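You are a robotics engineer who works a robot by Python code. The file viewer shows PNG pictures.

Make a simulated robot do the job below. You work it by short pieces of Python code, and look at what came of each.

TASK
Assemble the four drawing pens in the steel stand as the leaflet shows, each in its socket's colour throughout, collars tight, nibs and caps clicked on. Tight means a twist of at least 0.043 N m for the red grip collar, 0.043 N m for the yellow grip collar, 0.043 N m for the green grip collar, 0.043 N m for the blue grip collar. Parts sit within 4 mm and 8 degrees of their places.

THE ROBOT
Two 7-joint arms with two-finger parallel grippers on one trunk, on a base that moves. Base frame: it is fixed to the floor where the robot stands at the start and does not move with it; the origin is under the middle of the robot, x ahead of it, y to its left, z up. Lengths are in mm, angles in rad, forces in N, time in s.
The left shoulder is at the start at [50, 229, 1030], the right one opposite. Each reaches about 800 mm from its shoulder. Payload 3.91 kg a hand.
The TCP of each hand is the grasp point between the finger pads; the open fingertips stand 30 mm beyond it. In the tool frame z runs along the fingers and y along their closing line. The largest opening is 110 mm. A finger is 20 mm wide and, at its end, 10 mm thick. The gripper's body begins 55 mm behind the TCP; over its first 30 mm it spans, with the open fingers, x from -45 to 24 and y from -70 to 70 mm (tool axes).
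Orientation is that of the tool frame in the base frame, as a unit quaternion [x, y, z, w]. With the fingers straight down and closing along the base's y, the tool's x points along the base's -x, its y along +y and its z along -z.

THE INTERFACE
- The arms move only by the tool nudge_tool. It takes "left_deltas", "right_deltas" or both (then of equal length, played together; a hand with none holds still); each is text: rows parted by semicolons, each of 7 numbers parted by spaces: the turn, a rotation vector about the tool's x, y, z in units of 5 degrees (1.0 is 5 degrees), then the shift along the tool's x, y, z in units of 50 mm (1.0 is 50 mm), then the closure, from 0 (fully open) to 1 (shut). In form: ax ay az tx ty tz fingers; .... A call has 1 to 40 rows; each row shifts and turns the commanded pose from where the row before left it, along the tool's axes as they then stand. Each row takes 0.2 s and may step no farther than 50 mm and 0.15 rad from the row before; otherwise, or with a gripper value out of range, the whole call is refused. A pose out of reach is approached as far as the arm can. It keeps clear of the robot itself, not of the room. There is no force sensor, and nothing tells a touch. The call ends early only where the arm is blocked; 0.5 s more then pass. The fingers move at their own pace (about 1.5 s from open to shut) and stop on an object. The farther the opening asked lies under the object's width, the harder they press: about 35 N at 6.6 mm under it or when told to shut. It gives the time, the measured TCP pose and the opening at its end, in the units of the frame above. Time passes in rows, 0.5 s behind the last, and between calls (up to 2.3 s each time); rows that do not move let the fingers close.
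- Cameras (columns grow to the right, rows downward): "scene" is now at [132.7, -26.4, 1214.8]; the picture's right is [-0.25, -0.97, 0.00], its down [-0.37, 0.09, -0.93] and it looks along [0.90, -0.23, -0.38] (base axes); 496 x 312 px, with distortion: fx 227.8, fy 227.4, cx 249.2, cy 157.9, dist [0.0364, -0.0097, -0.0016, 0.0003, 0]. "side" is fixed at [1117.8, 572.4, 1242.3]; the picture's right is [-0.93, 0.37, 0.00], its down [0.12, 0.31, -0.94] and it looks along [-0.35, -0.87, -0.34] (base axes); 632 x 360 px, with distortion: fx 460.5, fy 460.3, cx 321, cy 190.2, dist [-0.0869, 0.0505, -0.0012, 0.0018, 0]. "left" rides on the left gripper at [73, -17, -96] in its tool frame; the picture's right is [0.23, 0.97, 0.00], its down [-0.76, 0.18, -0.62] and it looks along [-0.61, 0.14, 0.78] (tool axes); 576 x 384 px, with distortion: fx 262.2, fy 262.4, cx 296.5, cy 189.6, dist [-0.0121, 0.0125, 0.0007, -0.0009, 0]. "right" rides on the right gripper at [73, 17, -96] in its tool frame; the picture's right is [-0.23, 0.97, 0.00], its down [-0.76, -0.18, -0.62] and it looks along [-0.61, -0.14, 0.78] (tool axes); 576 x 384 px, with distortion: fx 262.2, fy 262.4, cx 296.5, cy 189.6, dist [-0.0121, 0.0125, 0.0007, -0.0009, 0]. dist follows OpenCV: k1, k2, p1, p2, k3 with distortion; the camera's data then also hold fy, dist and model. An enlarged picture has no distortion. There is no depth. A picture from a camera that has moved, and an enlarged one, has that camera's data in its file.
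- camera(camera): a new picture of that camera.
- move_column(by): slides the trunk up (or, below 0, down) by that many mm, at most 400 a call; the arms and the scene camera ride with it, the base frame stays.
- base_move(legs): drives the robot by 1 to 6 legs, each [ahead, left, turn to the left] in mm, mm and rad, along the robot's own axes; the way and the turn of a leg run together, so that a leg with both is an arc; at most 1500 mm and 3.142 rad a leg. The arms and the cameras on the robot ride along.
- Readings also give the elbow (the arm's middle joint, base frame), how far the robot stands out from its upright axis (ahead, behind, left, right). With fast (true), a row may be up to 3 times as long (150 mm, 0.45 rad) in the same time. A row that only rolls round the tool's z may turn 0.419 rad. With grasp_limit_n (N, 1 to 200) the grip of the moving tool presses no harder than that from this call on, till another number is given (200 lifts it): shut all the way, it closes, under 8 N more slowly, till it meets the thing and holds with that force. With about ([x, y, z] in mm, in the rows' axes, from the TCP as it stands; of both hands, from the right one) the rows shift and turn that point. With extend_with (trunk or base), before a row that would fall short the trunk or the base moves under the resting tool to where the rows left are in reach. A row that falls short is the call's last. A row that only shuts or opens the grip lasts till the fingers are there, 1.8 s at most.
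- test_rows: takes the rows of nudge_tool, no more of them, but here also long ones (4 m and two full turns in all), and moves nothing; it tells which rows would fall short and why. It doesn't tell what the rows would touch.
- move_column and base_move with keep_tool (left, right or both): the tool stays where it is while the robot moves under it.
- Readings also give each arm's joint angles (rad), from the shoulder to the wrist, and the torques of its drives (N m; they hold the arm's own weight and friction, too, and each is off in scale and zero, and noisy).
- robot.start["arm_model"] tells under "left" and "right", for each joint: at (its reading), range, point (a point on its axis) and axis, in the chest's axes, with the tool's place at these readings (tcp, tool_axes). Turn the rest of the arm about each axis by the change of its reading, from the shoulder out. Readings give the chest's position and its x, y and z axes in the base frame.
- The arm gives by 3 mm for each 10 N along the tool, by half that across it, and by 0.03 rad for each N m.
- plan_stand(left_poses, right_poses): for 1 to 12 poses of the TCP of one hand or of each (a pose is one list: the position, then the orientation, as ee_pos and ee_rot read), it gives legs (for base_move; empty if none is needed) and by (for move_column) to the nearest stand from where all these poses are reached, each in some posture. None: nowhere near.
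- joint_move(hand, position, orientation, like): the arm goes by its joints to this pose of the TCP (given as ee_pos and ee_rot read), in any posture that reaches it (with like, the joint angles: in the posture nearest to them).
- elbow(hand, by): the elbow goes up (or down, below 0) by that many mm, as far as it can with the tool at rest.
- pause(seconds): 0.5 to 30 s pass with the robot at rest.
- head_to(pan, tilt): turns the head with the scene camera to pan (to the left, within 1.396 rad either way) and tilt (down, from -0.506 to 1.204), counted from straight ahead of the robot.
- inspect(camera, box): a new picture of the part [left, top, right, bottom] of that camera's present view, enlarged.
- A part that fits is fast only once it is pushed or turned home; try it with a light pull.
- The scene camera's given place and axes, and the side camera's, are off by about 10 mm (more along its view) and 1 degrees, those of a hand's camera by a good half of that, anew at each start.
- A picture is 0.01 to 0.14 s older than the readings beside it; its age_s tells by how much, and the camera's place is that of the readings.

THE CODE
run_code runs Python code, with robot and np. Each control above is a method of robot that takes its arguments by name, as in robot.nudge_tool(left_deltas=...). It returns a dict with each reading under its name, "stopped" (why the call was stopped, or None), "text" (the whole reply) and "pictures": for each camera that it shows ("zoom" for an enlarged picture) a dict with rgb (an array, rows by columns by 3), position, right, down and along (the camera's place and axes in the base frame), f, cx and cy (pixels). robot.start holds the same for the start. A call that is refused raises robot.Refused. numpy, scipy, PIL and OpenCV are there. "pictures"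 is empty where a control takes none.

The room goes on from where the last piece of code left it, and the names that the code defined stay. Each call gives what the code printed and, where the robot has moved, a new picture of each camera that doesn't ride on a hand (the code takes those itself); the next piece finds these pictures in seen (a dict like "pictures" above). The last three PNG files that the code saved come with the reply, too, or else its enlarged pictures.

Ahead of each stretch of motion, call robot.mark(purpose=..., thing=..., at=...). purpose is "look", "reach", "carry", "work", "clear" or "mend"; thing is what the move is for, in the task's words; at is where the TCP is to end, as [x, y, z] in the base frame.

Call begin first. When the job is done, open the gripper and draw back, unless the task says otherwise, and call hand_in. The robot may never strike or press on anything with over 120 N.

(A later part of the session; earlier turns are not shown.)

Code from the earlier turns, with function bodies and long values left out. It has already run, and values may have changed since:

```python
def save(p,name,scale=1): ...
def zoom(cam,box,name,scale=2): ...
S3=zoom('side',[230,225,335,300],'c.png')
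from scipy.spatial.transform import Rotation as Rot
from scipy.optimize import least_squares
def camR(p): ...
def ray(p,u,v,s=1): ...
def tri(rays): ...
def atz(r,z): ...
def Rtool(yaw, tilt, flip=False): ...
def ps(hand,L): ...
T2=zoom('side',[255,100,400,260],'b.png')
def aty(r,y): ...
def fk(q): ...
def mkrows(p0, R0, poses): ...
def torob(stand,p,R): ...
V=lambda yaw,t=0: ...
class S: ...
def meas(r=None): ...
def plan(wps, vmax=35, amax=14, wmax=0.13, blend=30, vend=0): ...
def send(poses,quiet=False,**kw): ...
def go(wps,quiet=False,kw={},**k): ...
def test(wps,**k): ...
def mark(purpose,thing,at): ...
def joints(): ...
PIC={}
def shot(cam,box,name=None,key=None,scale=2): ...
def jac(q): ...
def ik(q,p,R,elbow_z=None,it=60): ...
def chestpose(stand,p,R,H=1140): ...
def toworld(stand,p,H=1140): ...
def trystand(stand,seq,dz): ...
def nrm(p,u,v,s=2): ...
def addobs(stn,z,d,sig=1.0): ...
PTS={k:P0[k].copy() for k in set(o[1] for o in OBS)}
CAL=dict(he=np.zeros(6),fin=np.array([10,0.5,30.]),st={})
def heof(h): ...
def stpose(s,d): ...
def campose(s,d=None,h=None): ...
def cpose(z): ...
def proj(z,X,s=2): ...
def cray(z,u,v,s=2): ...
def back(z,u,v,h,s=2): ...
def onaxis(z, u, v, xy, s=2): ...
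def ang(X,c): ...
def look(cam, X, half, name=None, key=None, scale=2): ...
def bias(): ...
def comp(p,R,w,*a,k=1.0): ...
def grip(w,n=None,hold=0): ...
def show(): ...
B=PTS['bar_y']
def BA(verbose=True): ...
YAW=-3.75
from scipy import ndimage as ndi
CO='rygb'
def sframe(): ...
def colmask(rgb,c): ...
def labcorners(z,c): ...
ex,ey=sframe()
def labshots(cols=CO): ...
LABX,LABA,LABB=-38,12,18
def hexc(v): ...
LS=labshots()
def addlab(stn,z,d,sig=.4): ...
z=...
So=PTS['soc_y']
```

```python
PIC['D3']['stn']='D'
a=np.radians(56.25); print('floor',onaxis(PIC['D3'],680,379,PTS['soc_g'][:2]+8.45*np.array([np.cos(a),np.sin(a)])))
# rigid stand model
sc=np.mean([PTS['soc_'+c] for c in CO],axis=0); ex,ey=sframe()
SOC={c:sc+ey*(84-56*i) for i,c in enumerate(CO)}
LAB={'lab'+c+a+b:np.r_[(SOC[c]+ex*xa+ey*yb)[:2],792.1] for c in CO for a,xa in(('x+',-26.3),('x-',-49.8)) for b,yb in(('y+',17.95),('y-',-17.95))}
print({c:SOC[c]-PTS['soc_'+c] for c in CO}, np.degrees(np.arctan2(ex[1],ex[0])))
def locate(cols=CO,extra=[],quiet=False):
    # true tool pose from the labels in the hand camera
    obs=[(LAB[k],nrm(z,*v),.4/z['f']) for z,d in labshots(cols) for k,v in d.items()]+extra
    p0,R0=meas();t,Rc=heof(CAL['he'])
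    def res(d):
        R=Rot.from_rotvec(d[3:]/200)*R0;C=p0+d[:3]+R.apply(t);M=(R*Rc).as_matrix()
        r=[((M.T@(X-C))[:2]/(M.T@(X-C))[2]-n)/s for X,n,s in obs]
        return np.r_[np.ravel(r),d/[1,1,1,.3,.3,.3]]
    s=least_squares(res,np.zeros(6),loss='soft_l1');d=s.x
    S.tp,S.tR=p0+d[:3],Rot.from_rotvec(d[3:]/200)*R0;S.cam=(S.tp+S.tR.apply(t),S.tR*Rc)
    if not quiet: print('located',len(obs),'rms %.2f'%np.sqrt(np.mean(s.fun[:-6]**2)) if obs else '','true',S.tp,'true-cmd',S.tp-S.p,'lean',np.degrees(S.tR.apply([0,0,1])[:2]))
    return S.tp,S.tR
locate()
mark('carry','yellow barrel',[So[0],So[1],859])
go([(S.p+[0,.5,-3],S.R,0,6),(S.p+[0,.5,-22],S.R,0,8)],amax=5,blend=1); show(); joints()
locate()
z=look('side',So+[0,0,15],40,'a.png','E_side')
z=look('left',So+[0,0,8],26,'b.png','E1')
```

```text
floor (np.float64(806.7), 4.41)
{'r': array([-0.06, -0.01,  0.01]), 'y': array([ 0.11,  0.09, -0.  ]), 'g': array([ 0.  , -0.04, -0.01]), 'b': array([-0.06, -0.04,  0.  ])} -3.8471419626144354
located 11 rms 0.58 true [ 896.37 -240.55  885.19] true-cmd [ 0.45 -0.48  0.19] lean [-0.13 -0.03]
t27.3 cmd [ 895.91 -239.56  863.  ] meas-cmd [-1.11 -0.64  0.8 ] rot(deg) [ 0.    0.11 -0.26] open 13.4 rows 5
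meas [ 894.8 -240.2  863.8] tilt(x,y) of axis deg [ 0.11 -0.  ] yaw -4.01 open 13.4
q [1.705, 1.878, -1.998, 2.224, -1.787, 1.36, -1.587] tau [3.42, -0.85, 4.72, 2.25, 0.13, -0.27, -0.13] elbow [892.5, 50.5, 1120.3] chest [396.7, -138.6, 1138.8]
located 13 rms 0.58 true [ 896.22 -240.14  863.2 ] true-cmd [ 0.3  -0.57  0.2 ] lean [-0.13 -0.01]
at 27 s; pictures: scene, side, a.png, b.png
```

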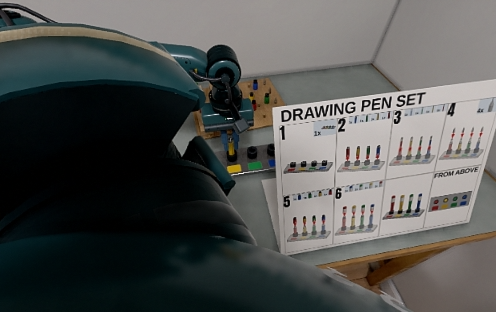

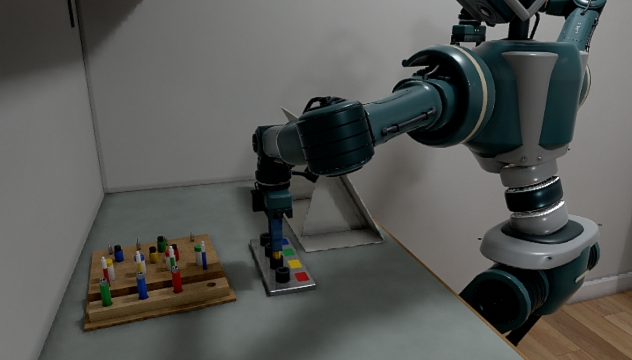

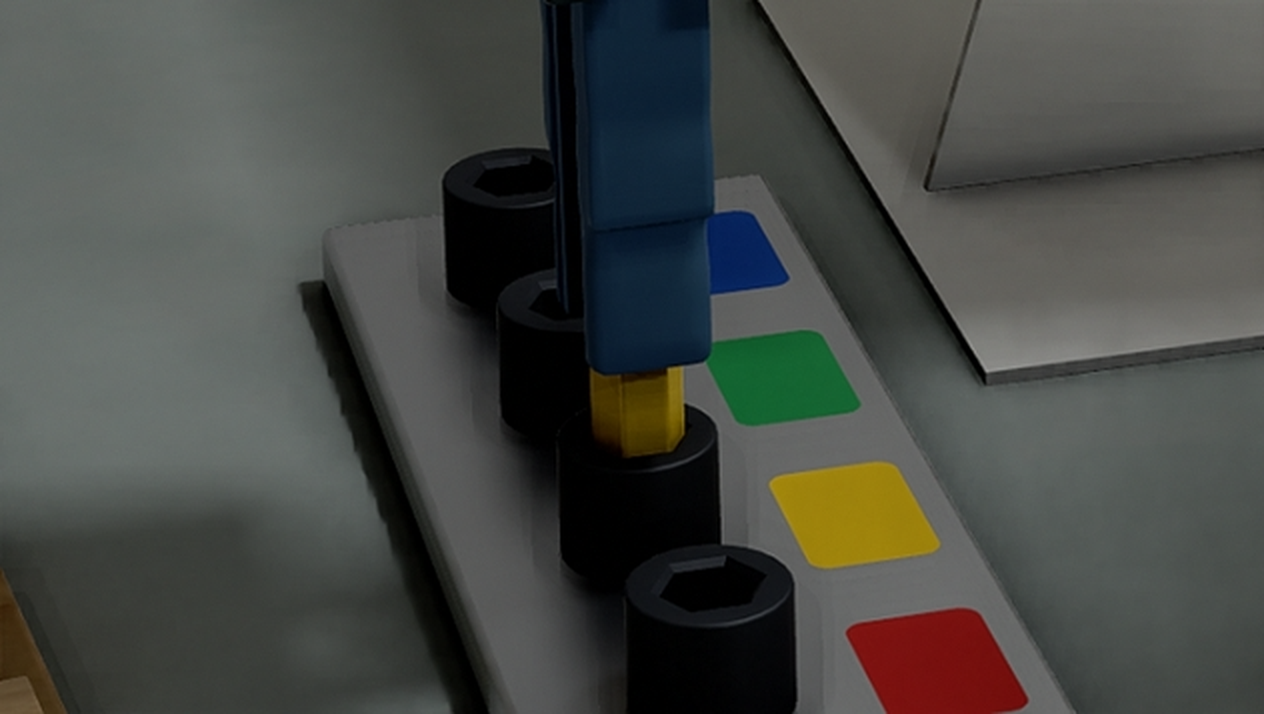

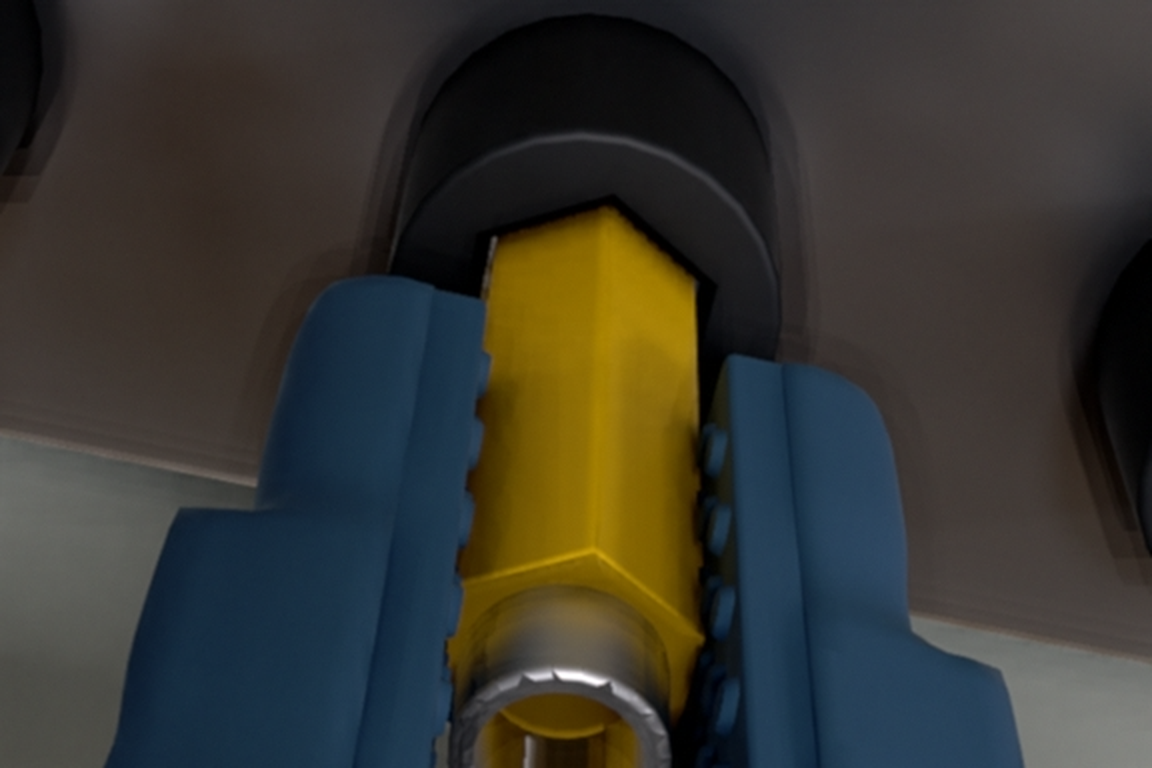

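```python
a=np.radians(-3.8); fl=onaxis(PIC['D3'],680,379,PTS['soc_g'][:2]+8.45*np.array([np.cos(a),np.sin(a)])); print('floor',fl)
dz=max(min(797.5-fl[0]+1.2,8),3)
go([(S.p+[0,0,-dz],S.R,0,4)],amax=4); joints()
locate()
z=look('left',So+[0,0,25],26,'b.png','E2')
z=look('side',So+[0,0,15],40,'a.png')
```

```text
floor (np.float64(791.81), -0.01)
t28.2 cmd [ 895.91 -239.56  856.11] meas-cmd [-1.61 -0.64  2.39] rot(deg) [-0.11  0.   -0.26] open 13.4 rows 3
q [1.696, 1.871, -2.011, 2.218, -1.796, 1.339, -1.583] tau [2.06, 0.19, 3.49, 1.98, 0.04, -0.1, -0.18] elbow [893.6, 51.7, 1120.2] chest [396.3, -138.5, 1138.9]
located 13 rms 0.62 true [ 896.16 -240.23  858.54] true-cmd [ 0.25 -0.66  2.43] lean [-0.03 -0.04]
at 28 s; pictures: scene, side, b.png, a.png
```

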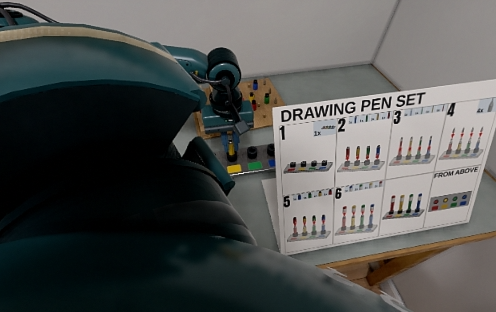

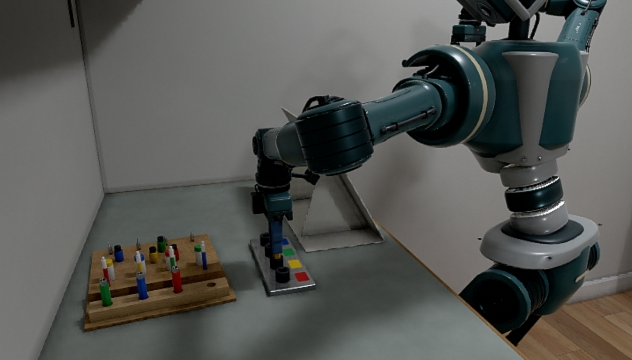

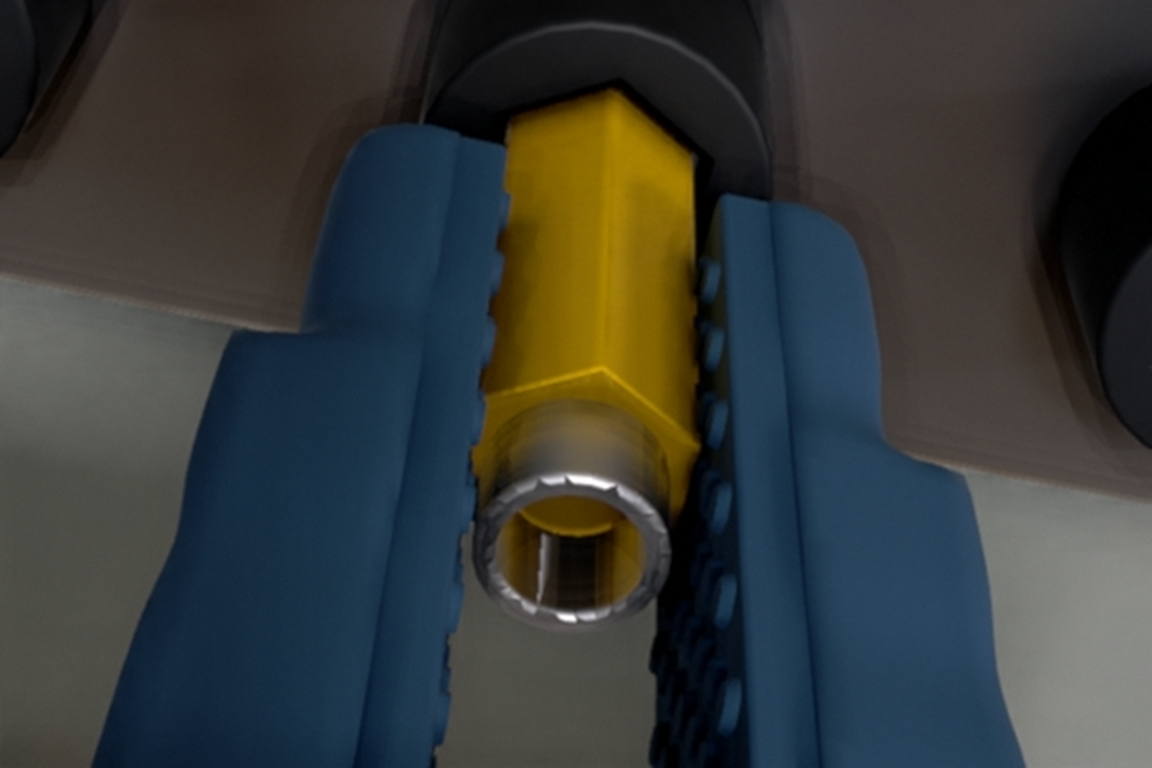

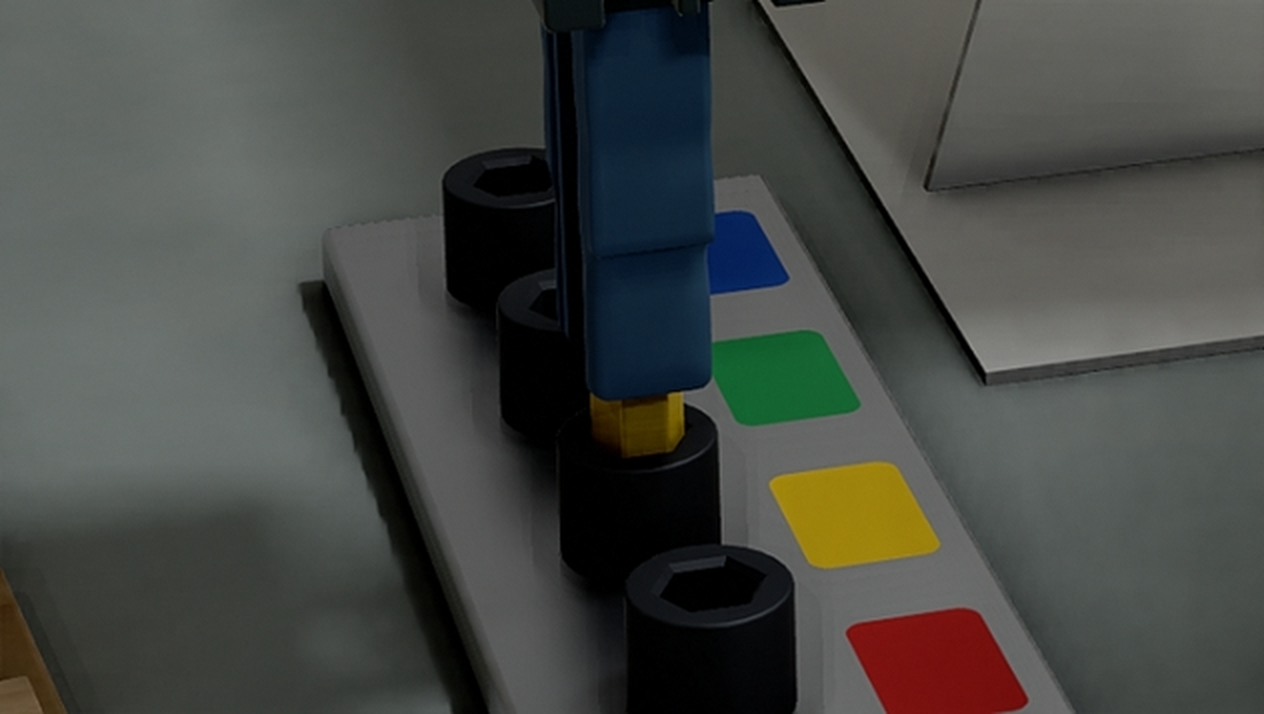

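```python
def release(w,thing,dz=0):
    mark('clear',thing,S.p+[0,0,45])
    send([(S.p,S.R,1-w/110)],quiet=True)
def reach(thing,p,R,w,ztop=912,zpre=None,**k):
    p=np.array(p,float);mark('reach',thing,p)
    a=np.r_[S.p[:2],max(ztop,S.p[2])];b=np.r_[p[:2],zpre or ztop]
    wps=[(a,S.R,w,22),(b,R,w),(p,R,w,18)]
    t=test(wps,blend=k.get('blend',18))
    if 'every row' not in t: print(t); raise RuntimeError('reach')
    return go(wps,blend=k.get('blend',18))
release(32,'yellow barrel')
B=PTS['bar_r']
reach('red barrel',[B[0],B[1]+.7,855],V(31.8),32,ztop=918); joints()
z=look('left',B+[0,0,-15],32,'a.png','F1'); print(proj(z,B))
z=look('side',SOC['y']+[0,0,25],40,'b.png','F_side')
```

```text
t32.0 cmd [1097.04 -184.07  855.  ] meas-cmd [-0.94 -1.33  0.9 ] rot(deg) [-0.28  0.16 -0.11] open 32.2 rows 14
q [1.758, 1.806, -2.004, 1.461, -1.583, 1.314, -1.676] tau [4.1, -1.86, 5.76, 1.44, 0.04, -0.19, -0.1] elbow [905.7, 32.8, 1121.3] chest [397.8, -137.6, 1139.1]
[569.13 493.84]
at 32 s; pictures: scene, side, a.png, b.png
```

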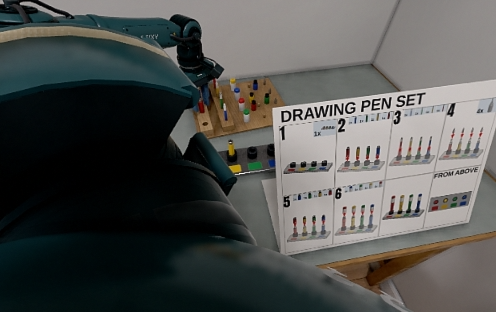

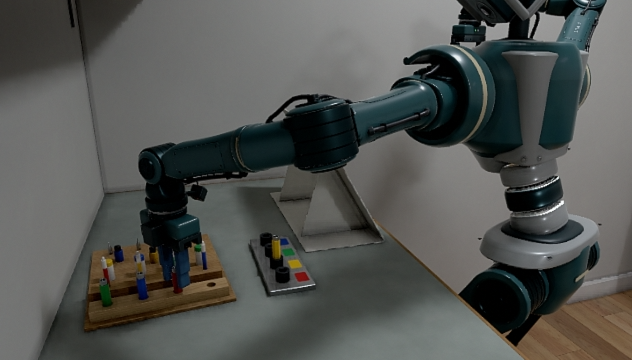

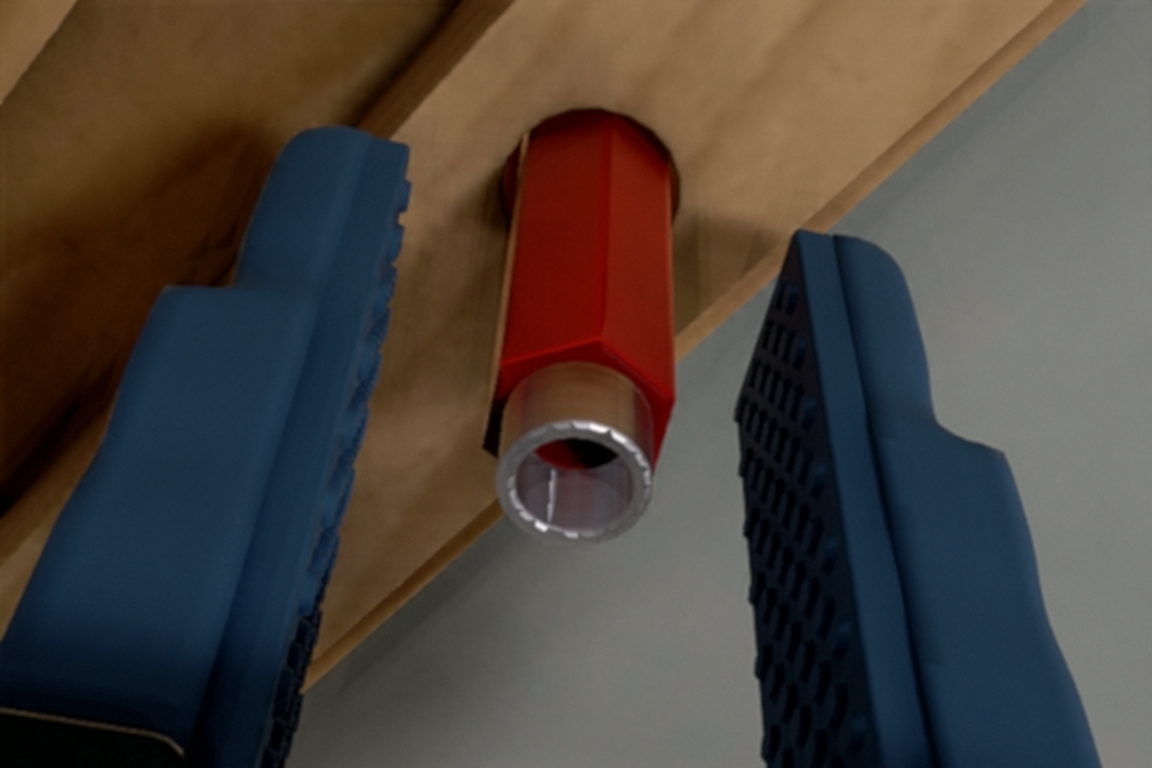

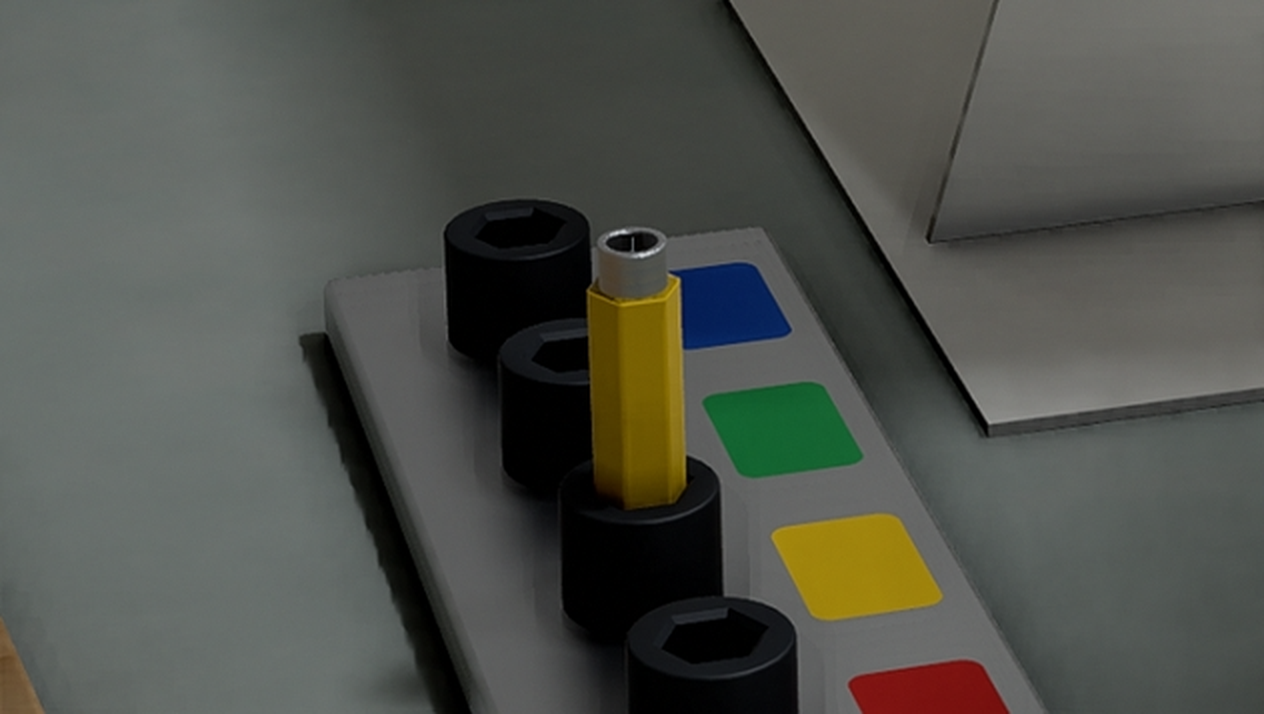

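```python
def intool(z,u,v,zt):
    t,Rc=heof(CAL['he']);d=Rc.apply(np.r_[nrm(z,u,v),1]);return t+d*(zt-t[2])/d[2]
print('top in tool',intool(PIC['F1'],575,482,0),'yellow top',onaxis(PIC['F_side'],632,242,SOC['y']))
def carry(thing,hover,R,ztop,at=None,lift=None,via=[],blend=22):
    hover=np.array(hover,float);mark('carry',thing,hover if at is None else at)
    wps=[(np.r_[S.p[:2],lift or ztop],S.R,0,20)]+via+[(np.r_[hover[:2],ztop],R,0),(hover,R,0,12)]
    t=test(wps,blend=blend)
    if 'every row' not in t: print(t); raise RuntimeError('reach')
    return go(wps,blend=blend)
def views(X,hh=26,hs=32,dzs=10,dzh=8):
    locate()
    S.h=look('left',X+[0,0,dzh],hh,'a.png'); S.h['pose']=S.cam
    S.s=look('side',X+[0,0,dzs],hs,'b.png')
    print('target in hand view',proj(S.h,X),'side',proj(S.s,X))
grip(0,20)
So=SOC['r']
carry('red barrel',So*[1,1,0]+[-.3,.5,883],V(YAW),906,at=[So[0],So[1],858]); joints()
views(So)
```

```text
top in tool [0.43 0.18 0.  ] yellow top (np.float64(859.71), 0.08)
t33.4 cmd [1097.04 -184.07  855.  ] meas-cmd [-1.14 -1.43  1.  ] rot(deg) [-0.28  0.16 -0.11] open 13.3 rows 1
t36.3 cmd [ 899.29 -183.94  883.  ] meas-cmd [-0.09  0.44 -0.4 ] rot(deg) [ 0.    0.11 -0.15] open 13.3 rows 12
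q [1.721, 2.119, -1.927, 2.299, -1.78, 1.454, -1.756] tau [0.83, -0.86, 4.61, 2.08, -0.03, -0.26, -0.19] elbow [846.4, 108.3, 1113.4] chest [398.4, -138.5, 1141.5]
located 7 rms 0.44 true [ 899.69 -183.7   883.11] true-cmd [0.39 0.24 0.11] lean [-0.12 -0.03]
target in hand view [584.02 326.55] side [636.5  408.92]
at 36 s; pictures: scene, side, a.png, b.png
```

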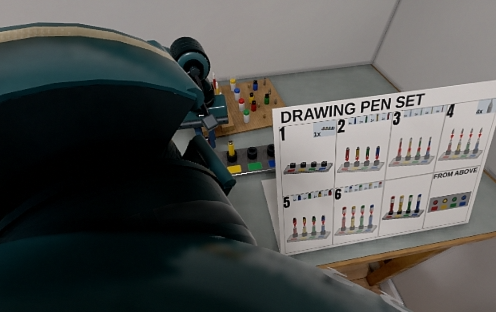

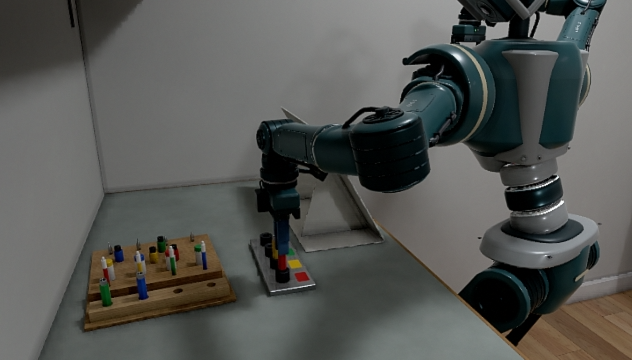

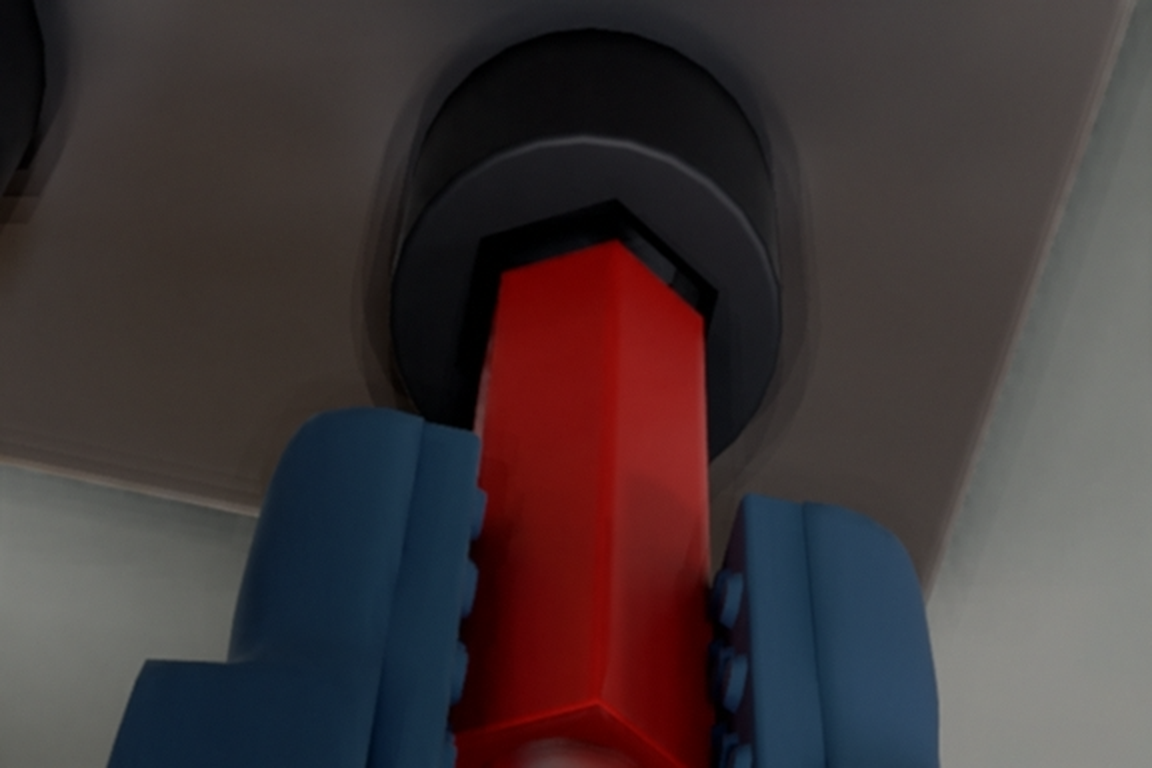

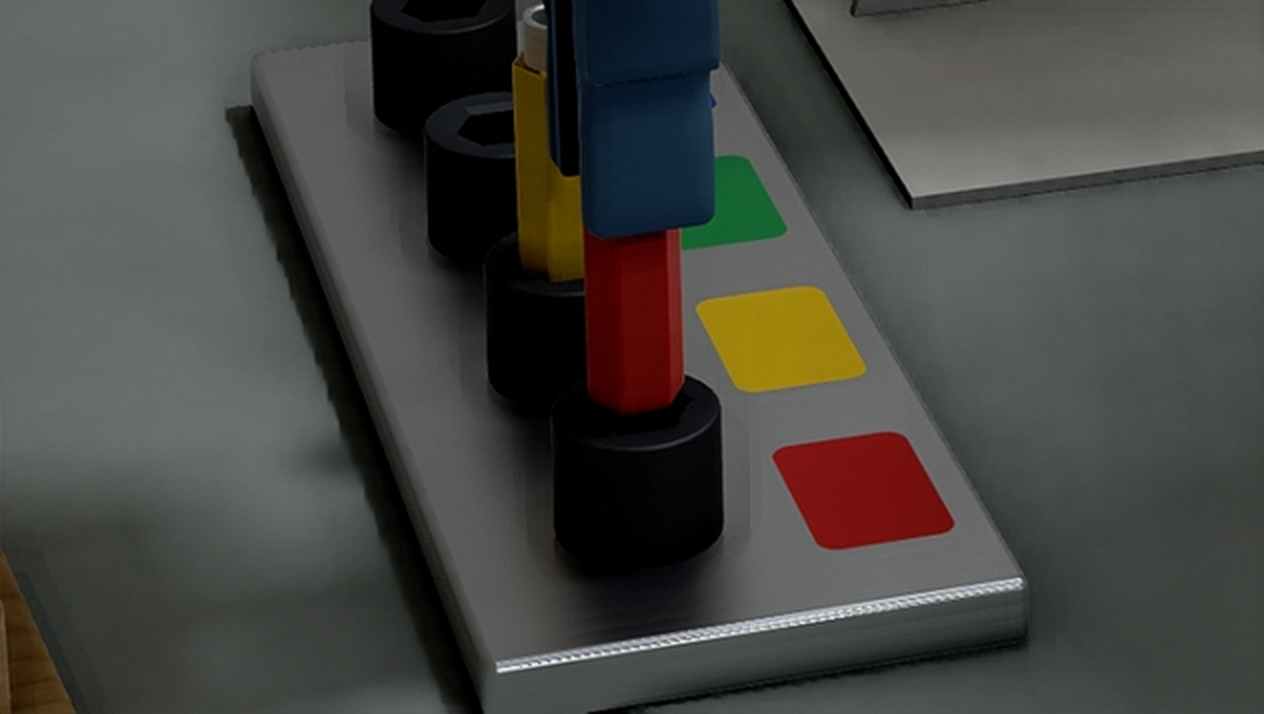

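```python
def hexoff(So,hp,sp):
    A=np.radians([236.2,176.2,116.2]);B=np.radians([-3.8,176.2])
    def res(x):
        c=So+x;r=[]
        for a,uv in zip(A,hp): r+=list((proj(S.h,c+8.08*np.array([np.cos(a),np.sin(a),0]))-uv)/2)
        for a,uv in zip(B,sp): r+=list((proj(S.s,c+8.08*np.array([np.cos(a),np.sin(a),0]))-uv)/[1,3])
        return r
    s=least_squares(res,[0,0,4]);print('offset',s.x,'res',s.fun);return s.x
def seat_barrel(thing,So,d):
    mark('carry',thing,[So[0],So[1],858])
    go([(S.p+[-d[0],-d[1],-min(2.5,d[2]-1.5)],S.R,0,6),(S.p+[-d[0],-d[1],-(d[2]+21.2+1.2)],S.R,0,8)],amax=4,blend=1); joints(); locate()
d=hexoff(So,[(501,273),(615,239),(703,318)],[(589,397),(685,387)])
seat_barrel('red barrel',So,d)
z=look('left',So+[0,0,25],26,'a.png'); z=look('side',So+[0,0,15],40,'b.png')
```

```text
offset [-0.01  0.52  3.57] res [ 0.6  -0.25  0.21  0.27 -0.6  -0.34 -0.41  0.36 -0.01 -1.04]
t37.7 cmd [ 899.3  -184.47  857.03] meas-cmd [-0.7  -0.93  1.87] rot(deg) [ 0.12  0.11 -0.15] open 13.3 rows 6
q [1.712, 2.094, -2.014, 2.272, -1.834, 1.379, -1.742] tau [0.62, -1.45, 3.19, 2.21, 0.03, -0.8, -0.09] elbow [849.1, 106.2, 1114.4] chest [396.7, -138.3, 1139.5]
located 9 rms 0.60 true [ 899.65 -184.6   859.05] true-cmd [ 0.35 -0.14  2.01] lean [-0.12  0.1 ]
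at 38 s; pictures: scene, side, a.png, b.png
```

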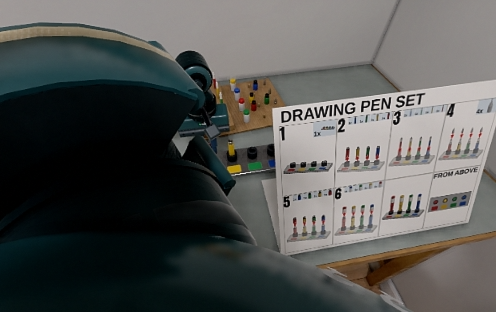

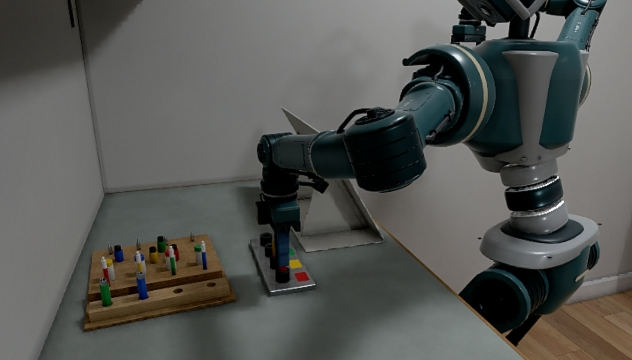

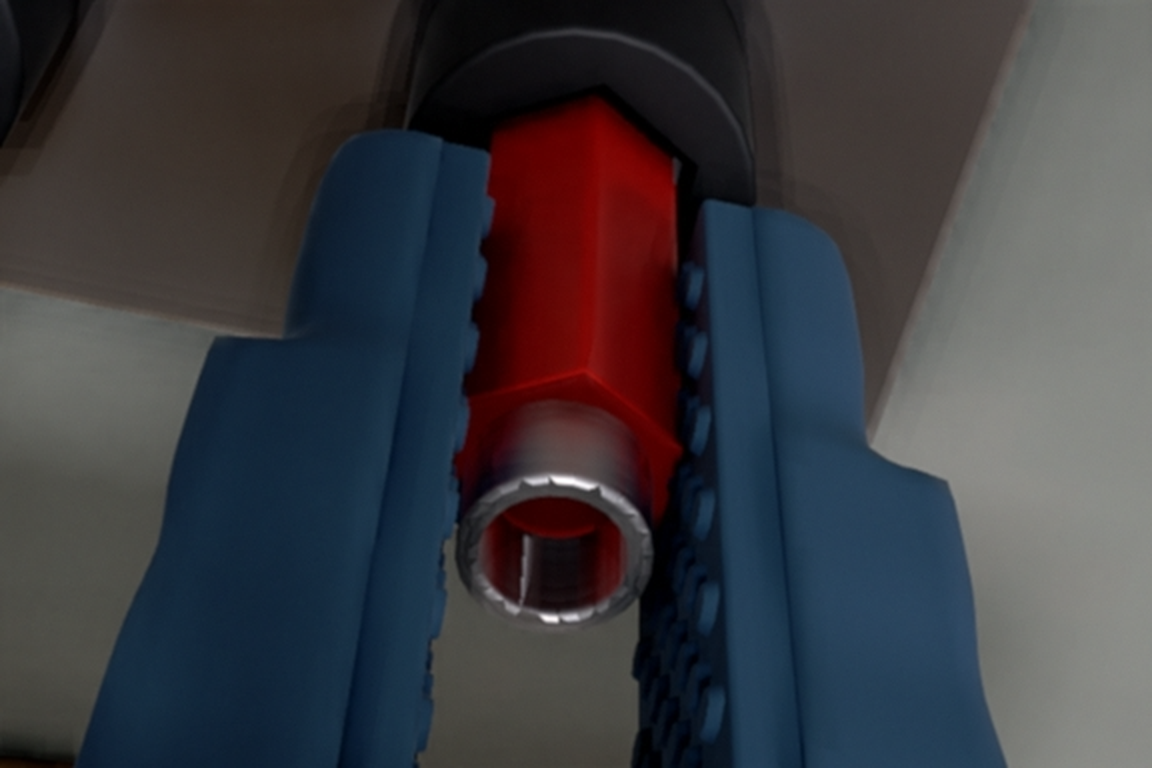

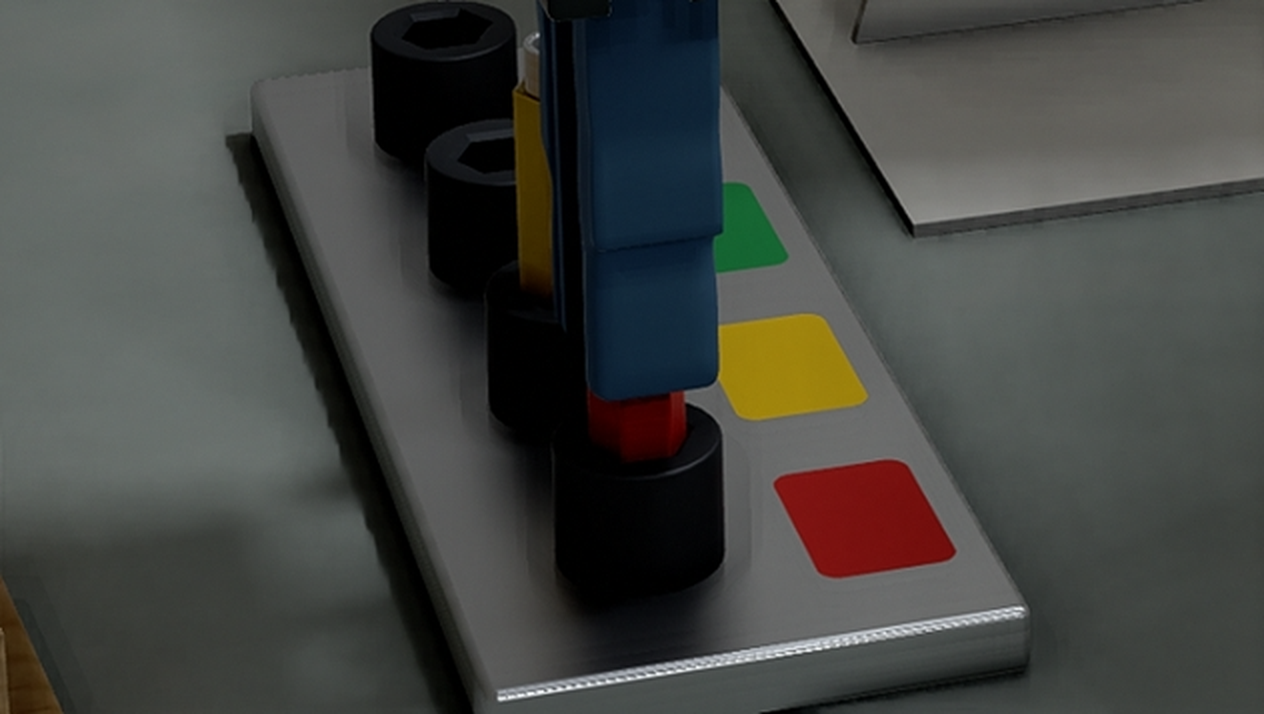

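```python
release(32,'red barrel')
B=PTS['bar_b']
reach('blue barrel',[B[0],B[1]+.7,855],V(31.8),32,ztop=915); joints()
S.h=look('left',B+[0,0,-15],32,'a.png'); print(proj(S.h,B))
z=look('side',SOC['r']+[0,0,25],40,'b.png','G_side')
```

```text
t41.9 cmd [1156.91 -182.29  855.  ] meas-cmd [ 0.09 -1.41 -0.2 ] rot(deg) [ 0.14 -0.08 -0.22] open 32.3 rows 15
q [1.621, 1.639, -1.951, 1.115, -1.426, 1.274, -1.885] tau [5.8, -0.04, 4.82, 0.24, 0.05, -0.2, -0.16] elbow [927.8, -13.2, 1129.5] chest [397.6, -138.1, 1138.9]
[570.2  495.03]
at 42 s; pictures: scene, side, a.png, b.png
```

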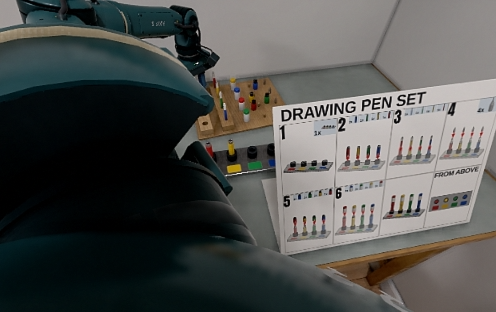

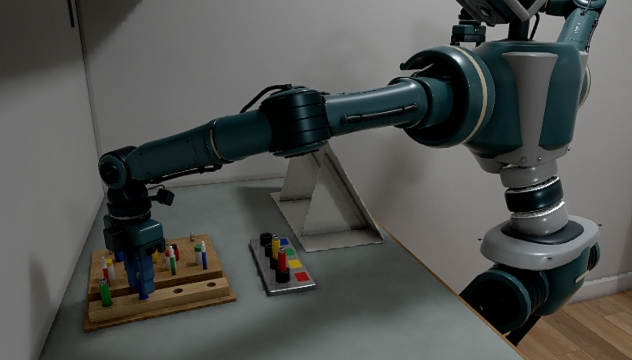

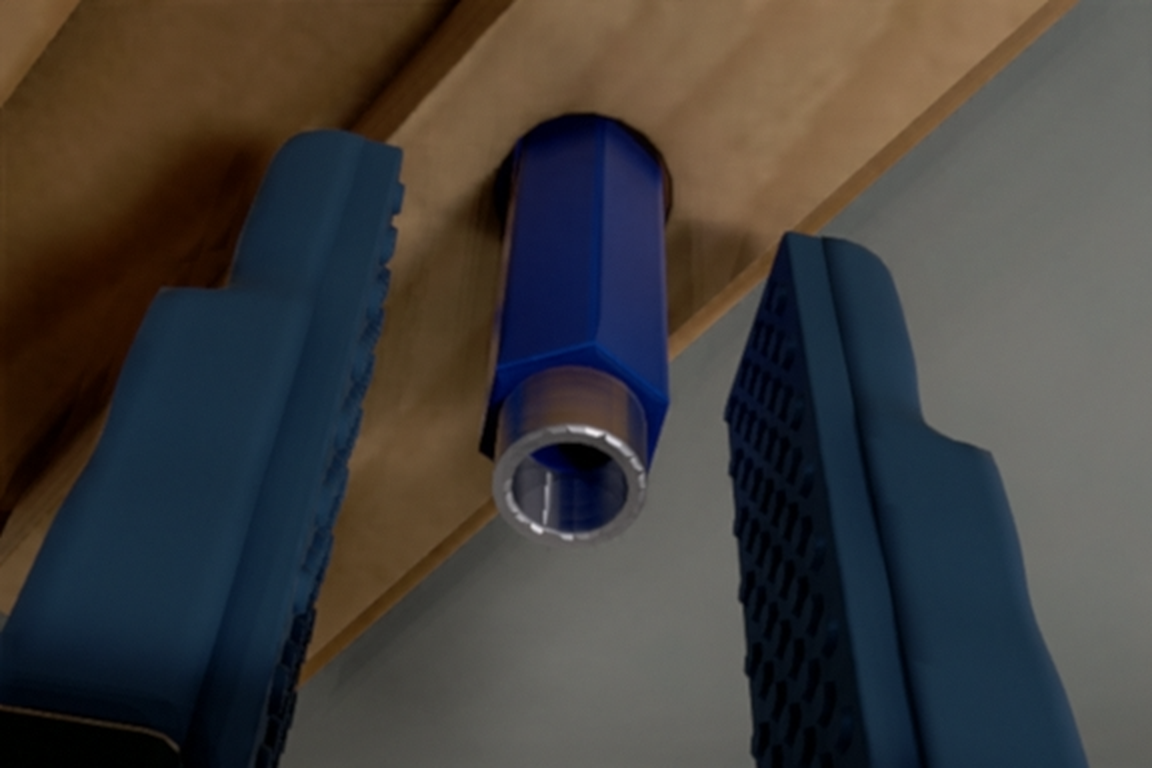

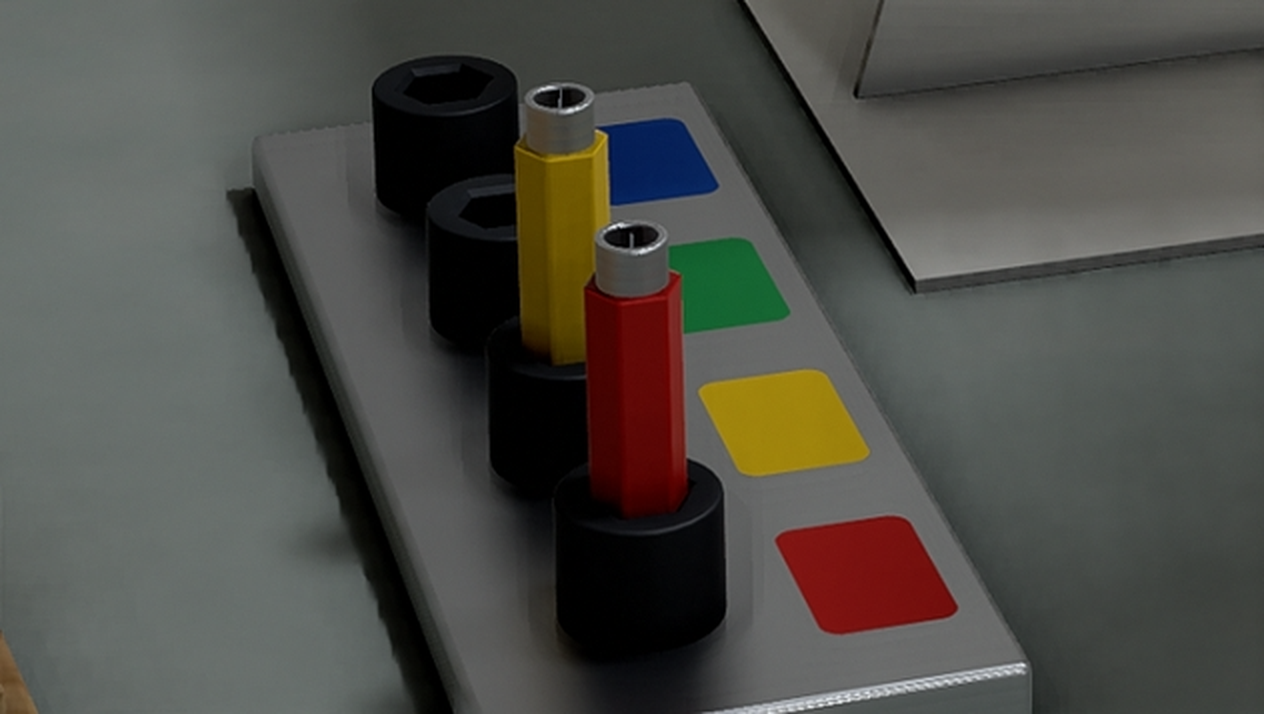

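```python
T2['cam']='side'
TL,e=tri([cray(PIC['A_scene'],808,517),cray(T2,616,159)]); print('leaflet corner',TL,e, 'far corner',atz(cray(T2,424,30),TL[2]))
print('top in tool',intool(S.h,571,485,0),'red top',onaxis(PIC['G_side'],631,235,SOC['r']))
zc=look('side',S.p+S.R.apply([73,-17,-96]),45,'c.png'); print(proj(zc,S.p+S.R.apply([73,-17,-96])),zc['f'])
assert TL[0]<772
grip(0,20)
So=SOC['b']
carry('blue barrel',So*[1,1,0]+[-.3,.3,883],V(YAW),900,at=[So[0],So[1],858],lift=902,via=[([985,-195,902],V(12),0),([940,-340,900],V(YAW),0)],blend=28); joints()
views(So)
```

```text
leaflet corner [ 770.66 -295.85 1045.04] [np.float64(0.22685834281717426), np.float64(0.22685834281708503)] far corner [ 740.47 -712.43 1045.04]
top in tool [0.18 0.59 0.  ] red top (np.float64(859.92), -0.1)
[638.89 354.74] 2669.0
t43.4 cmd [1156.91 -182.29  855.  ] meas-cmd [ 0.09 -1.41 -0.2 ] rot(deg) [ 0.14 -0.08 -0.22] open 13.5 rows 1
t47.1 cmd [ 888.02 -351.76  883.  ] meas-cmd [-0.92 -0.54  0.7 ] rot(deg) [ 0.01  0.23 -0.26] open 13.4 rows 16
q [1.616, 1.471, -1.85, 2.021, -1.667, 1.361, -1.403] tau [8.62, 0.75, 5.55, 1.86, 0.06, -0.21, -0.18] elbow [937.8, -63.3, 1138.5] chest [397.9, -138.8, 1141.9]
located 16 rms 0.48 true [ 887.89 -352.42  883.68] true-cmd [-0.13 -0.65  0.68] lean [-0.24  0.23]
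target in hand view [578.21 324.48] side [637.89 403.4 ]
at 47 s; pictures: scene, side, c.png, a.png, b.png
```

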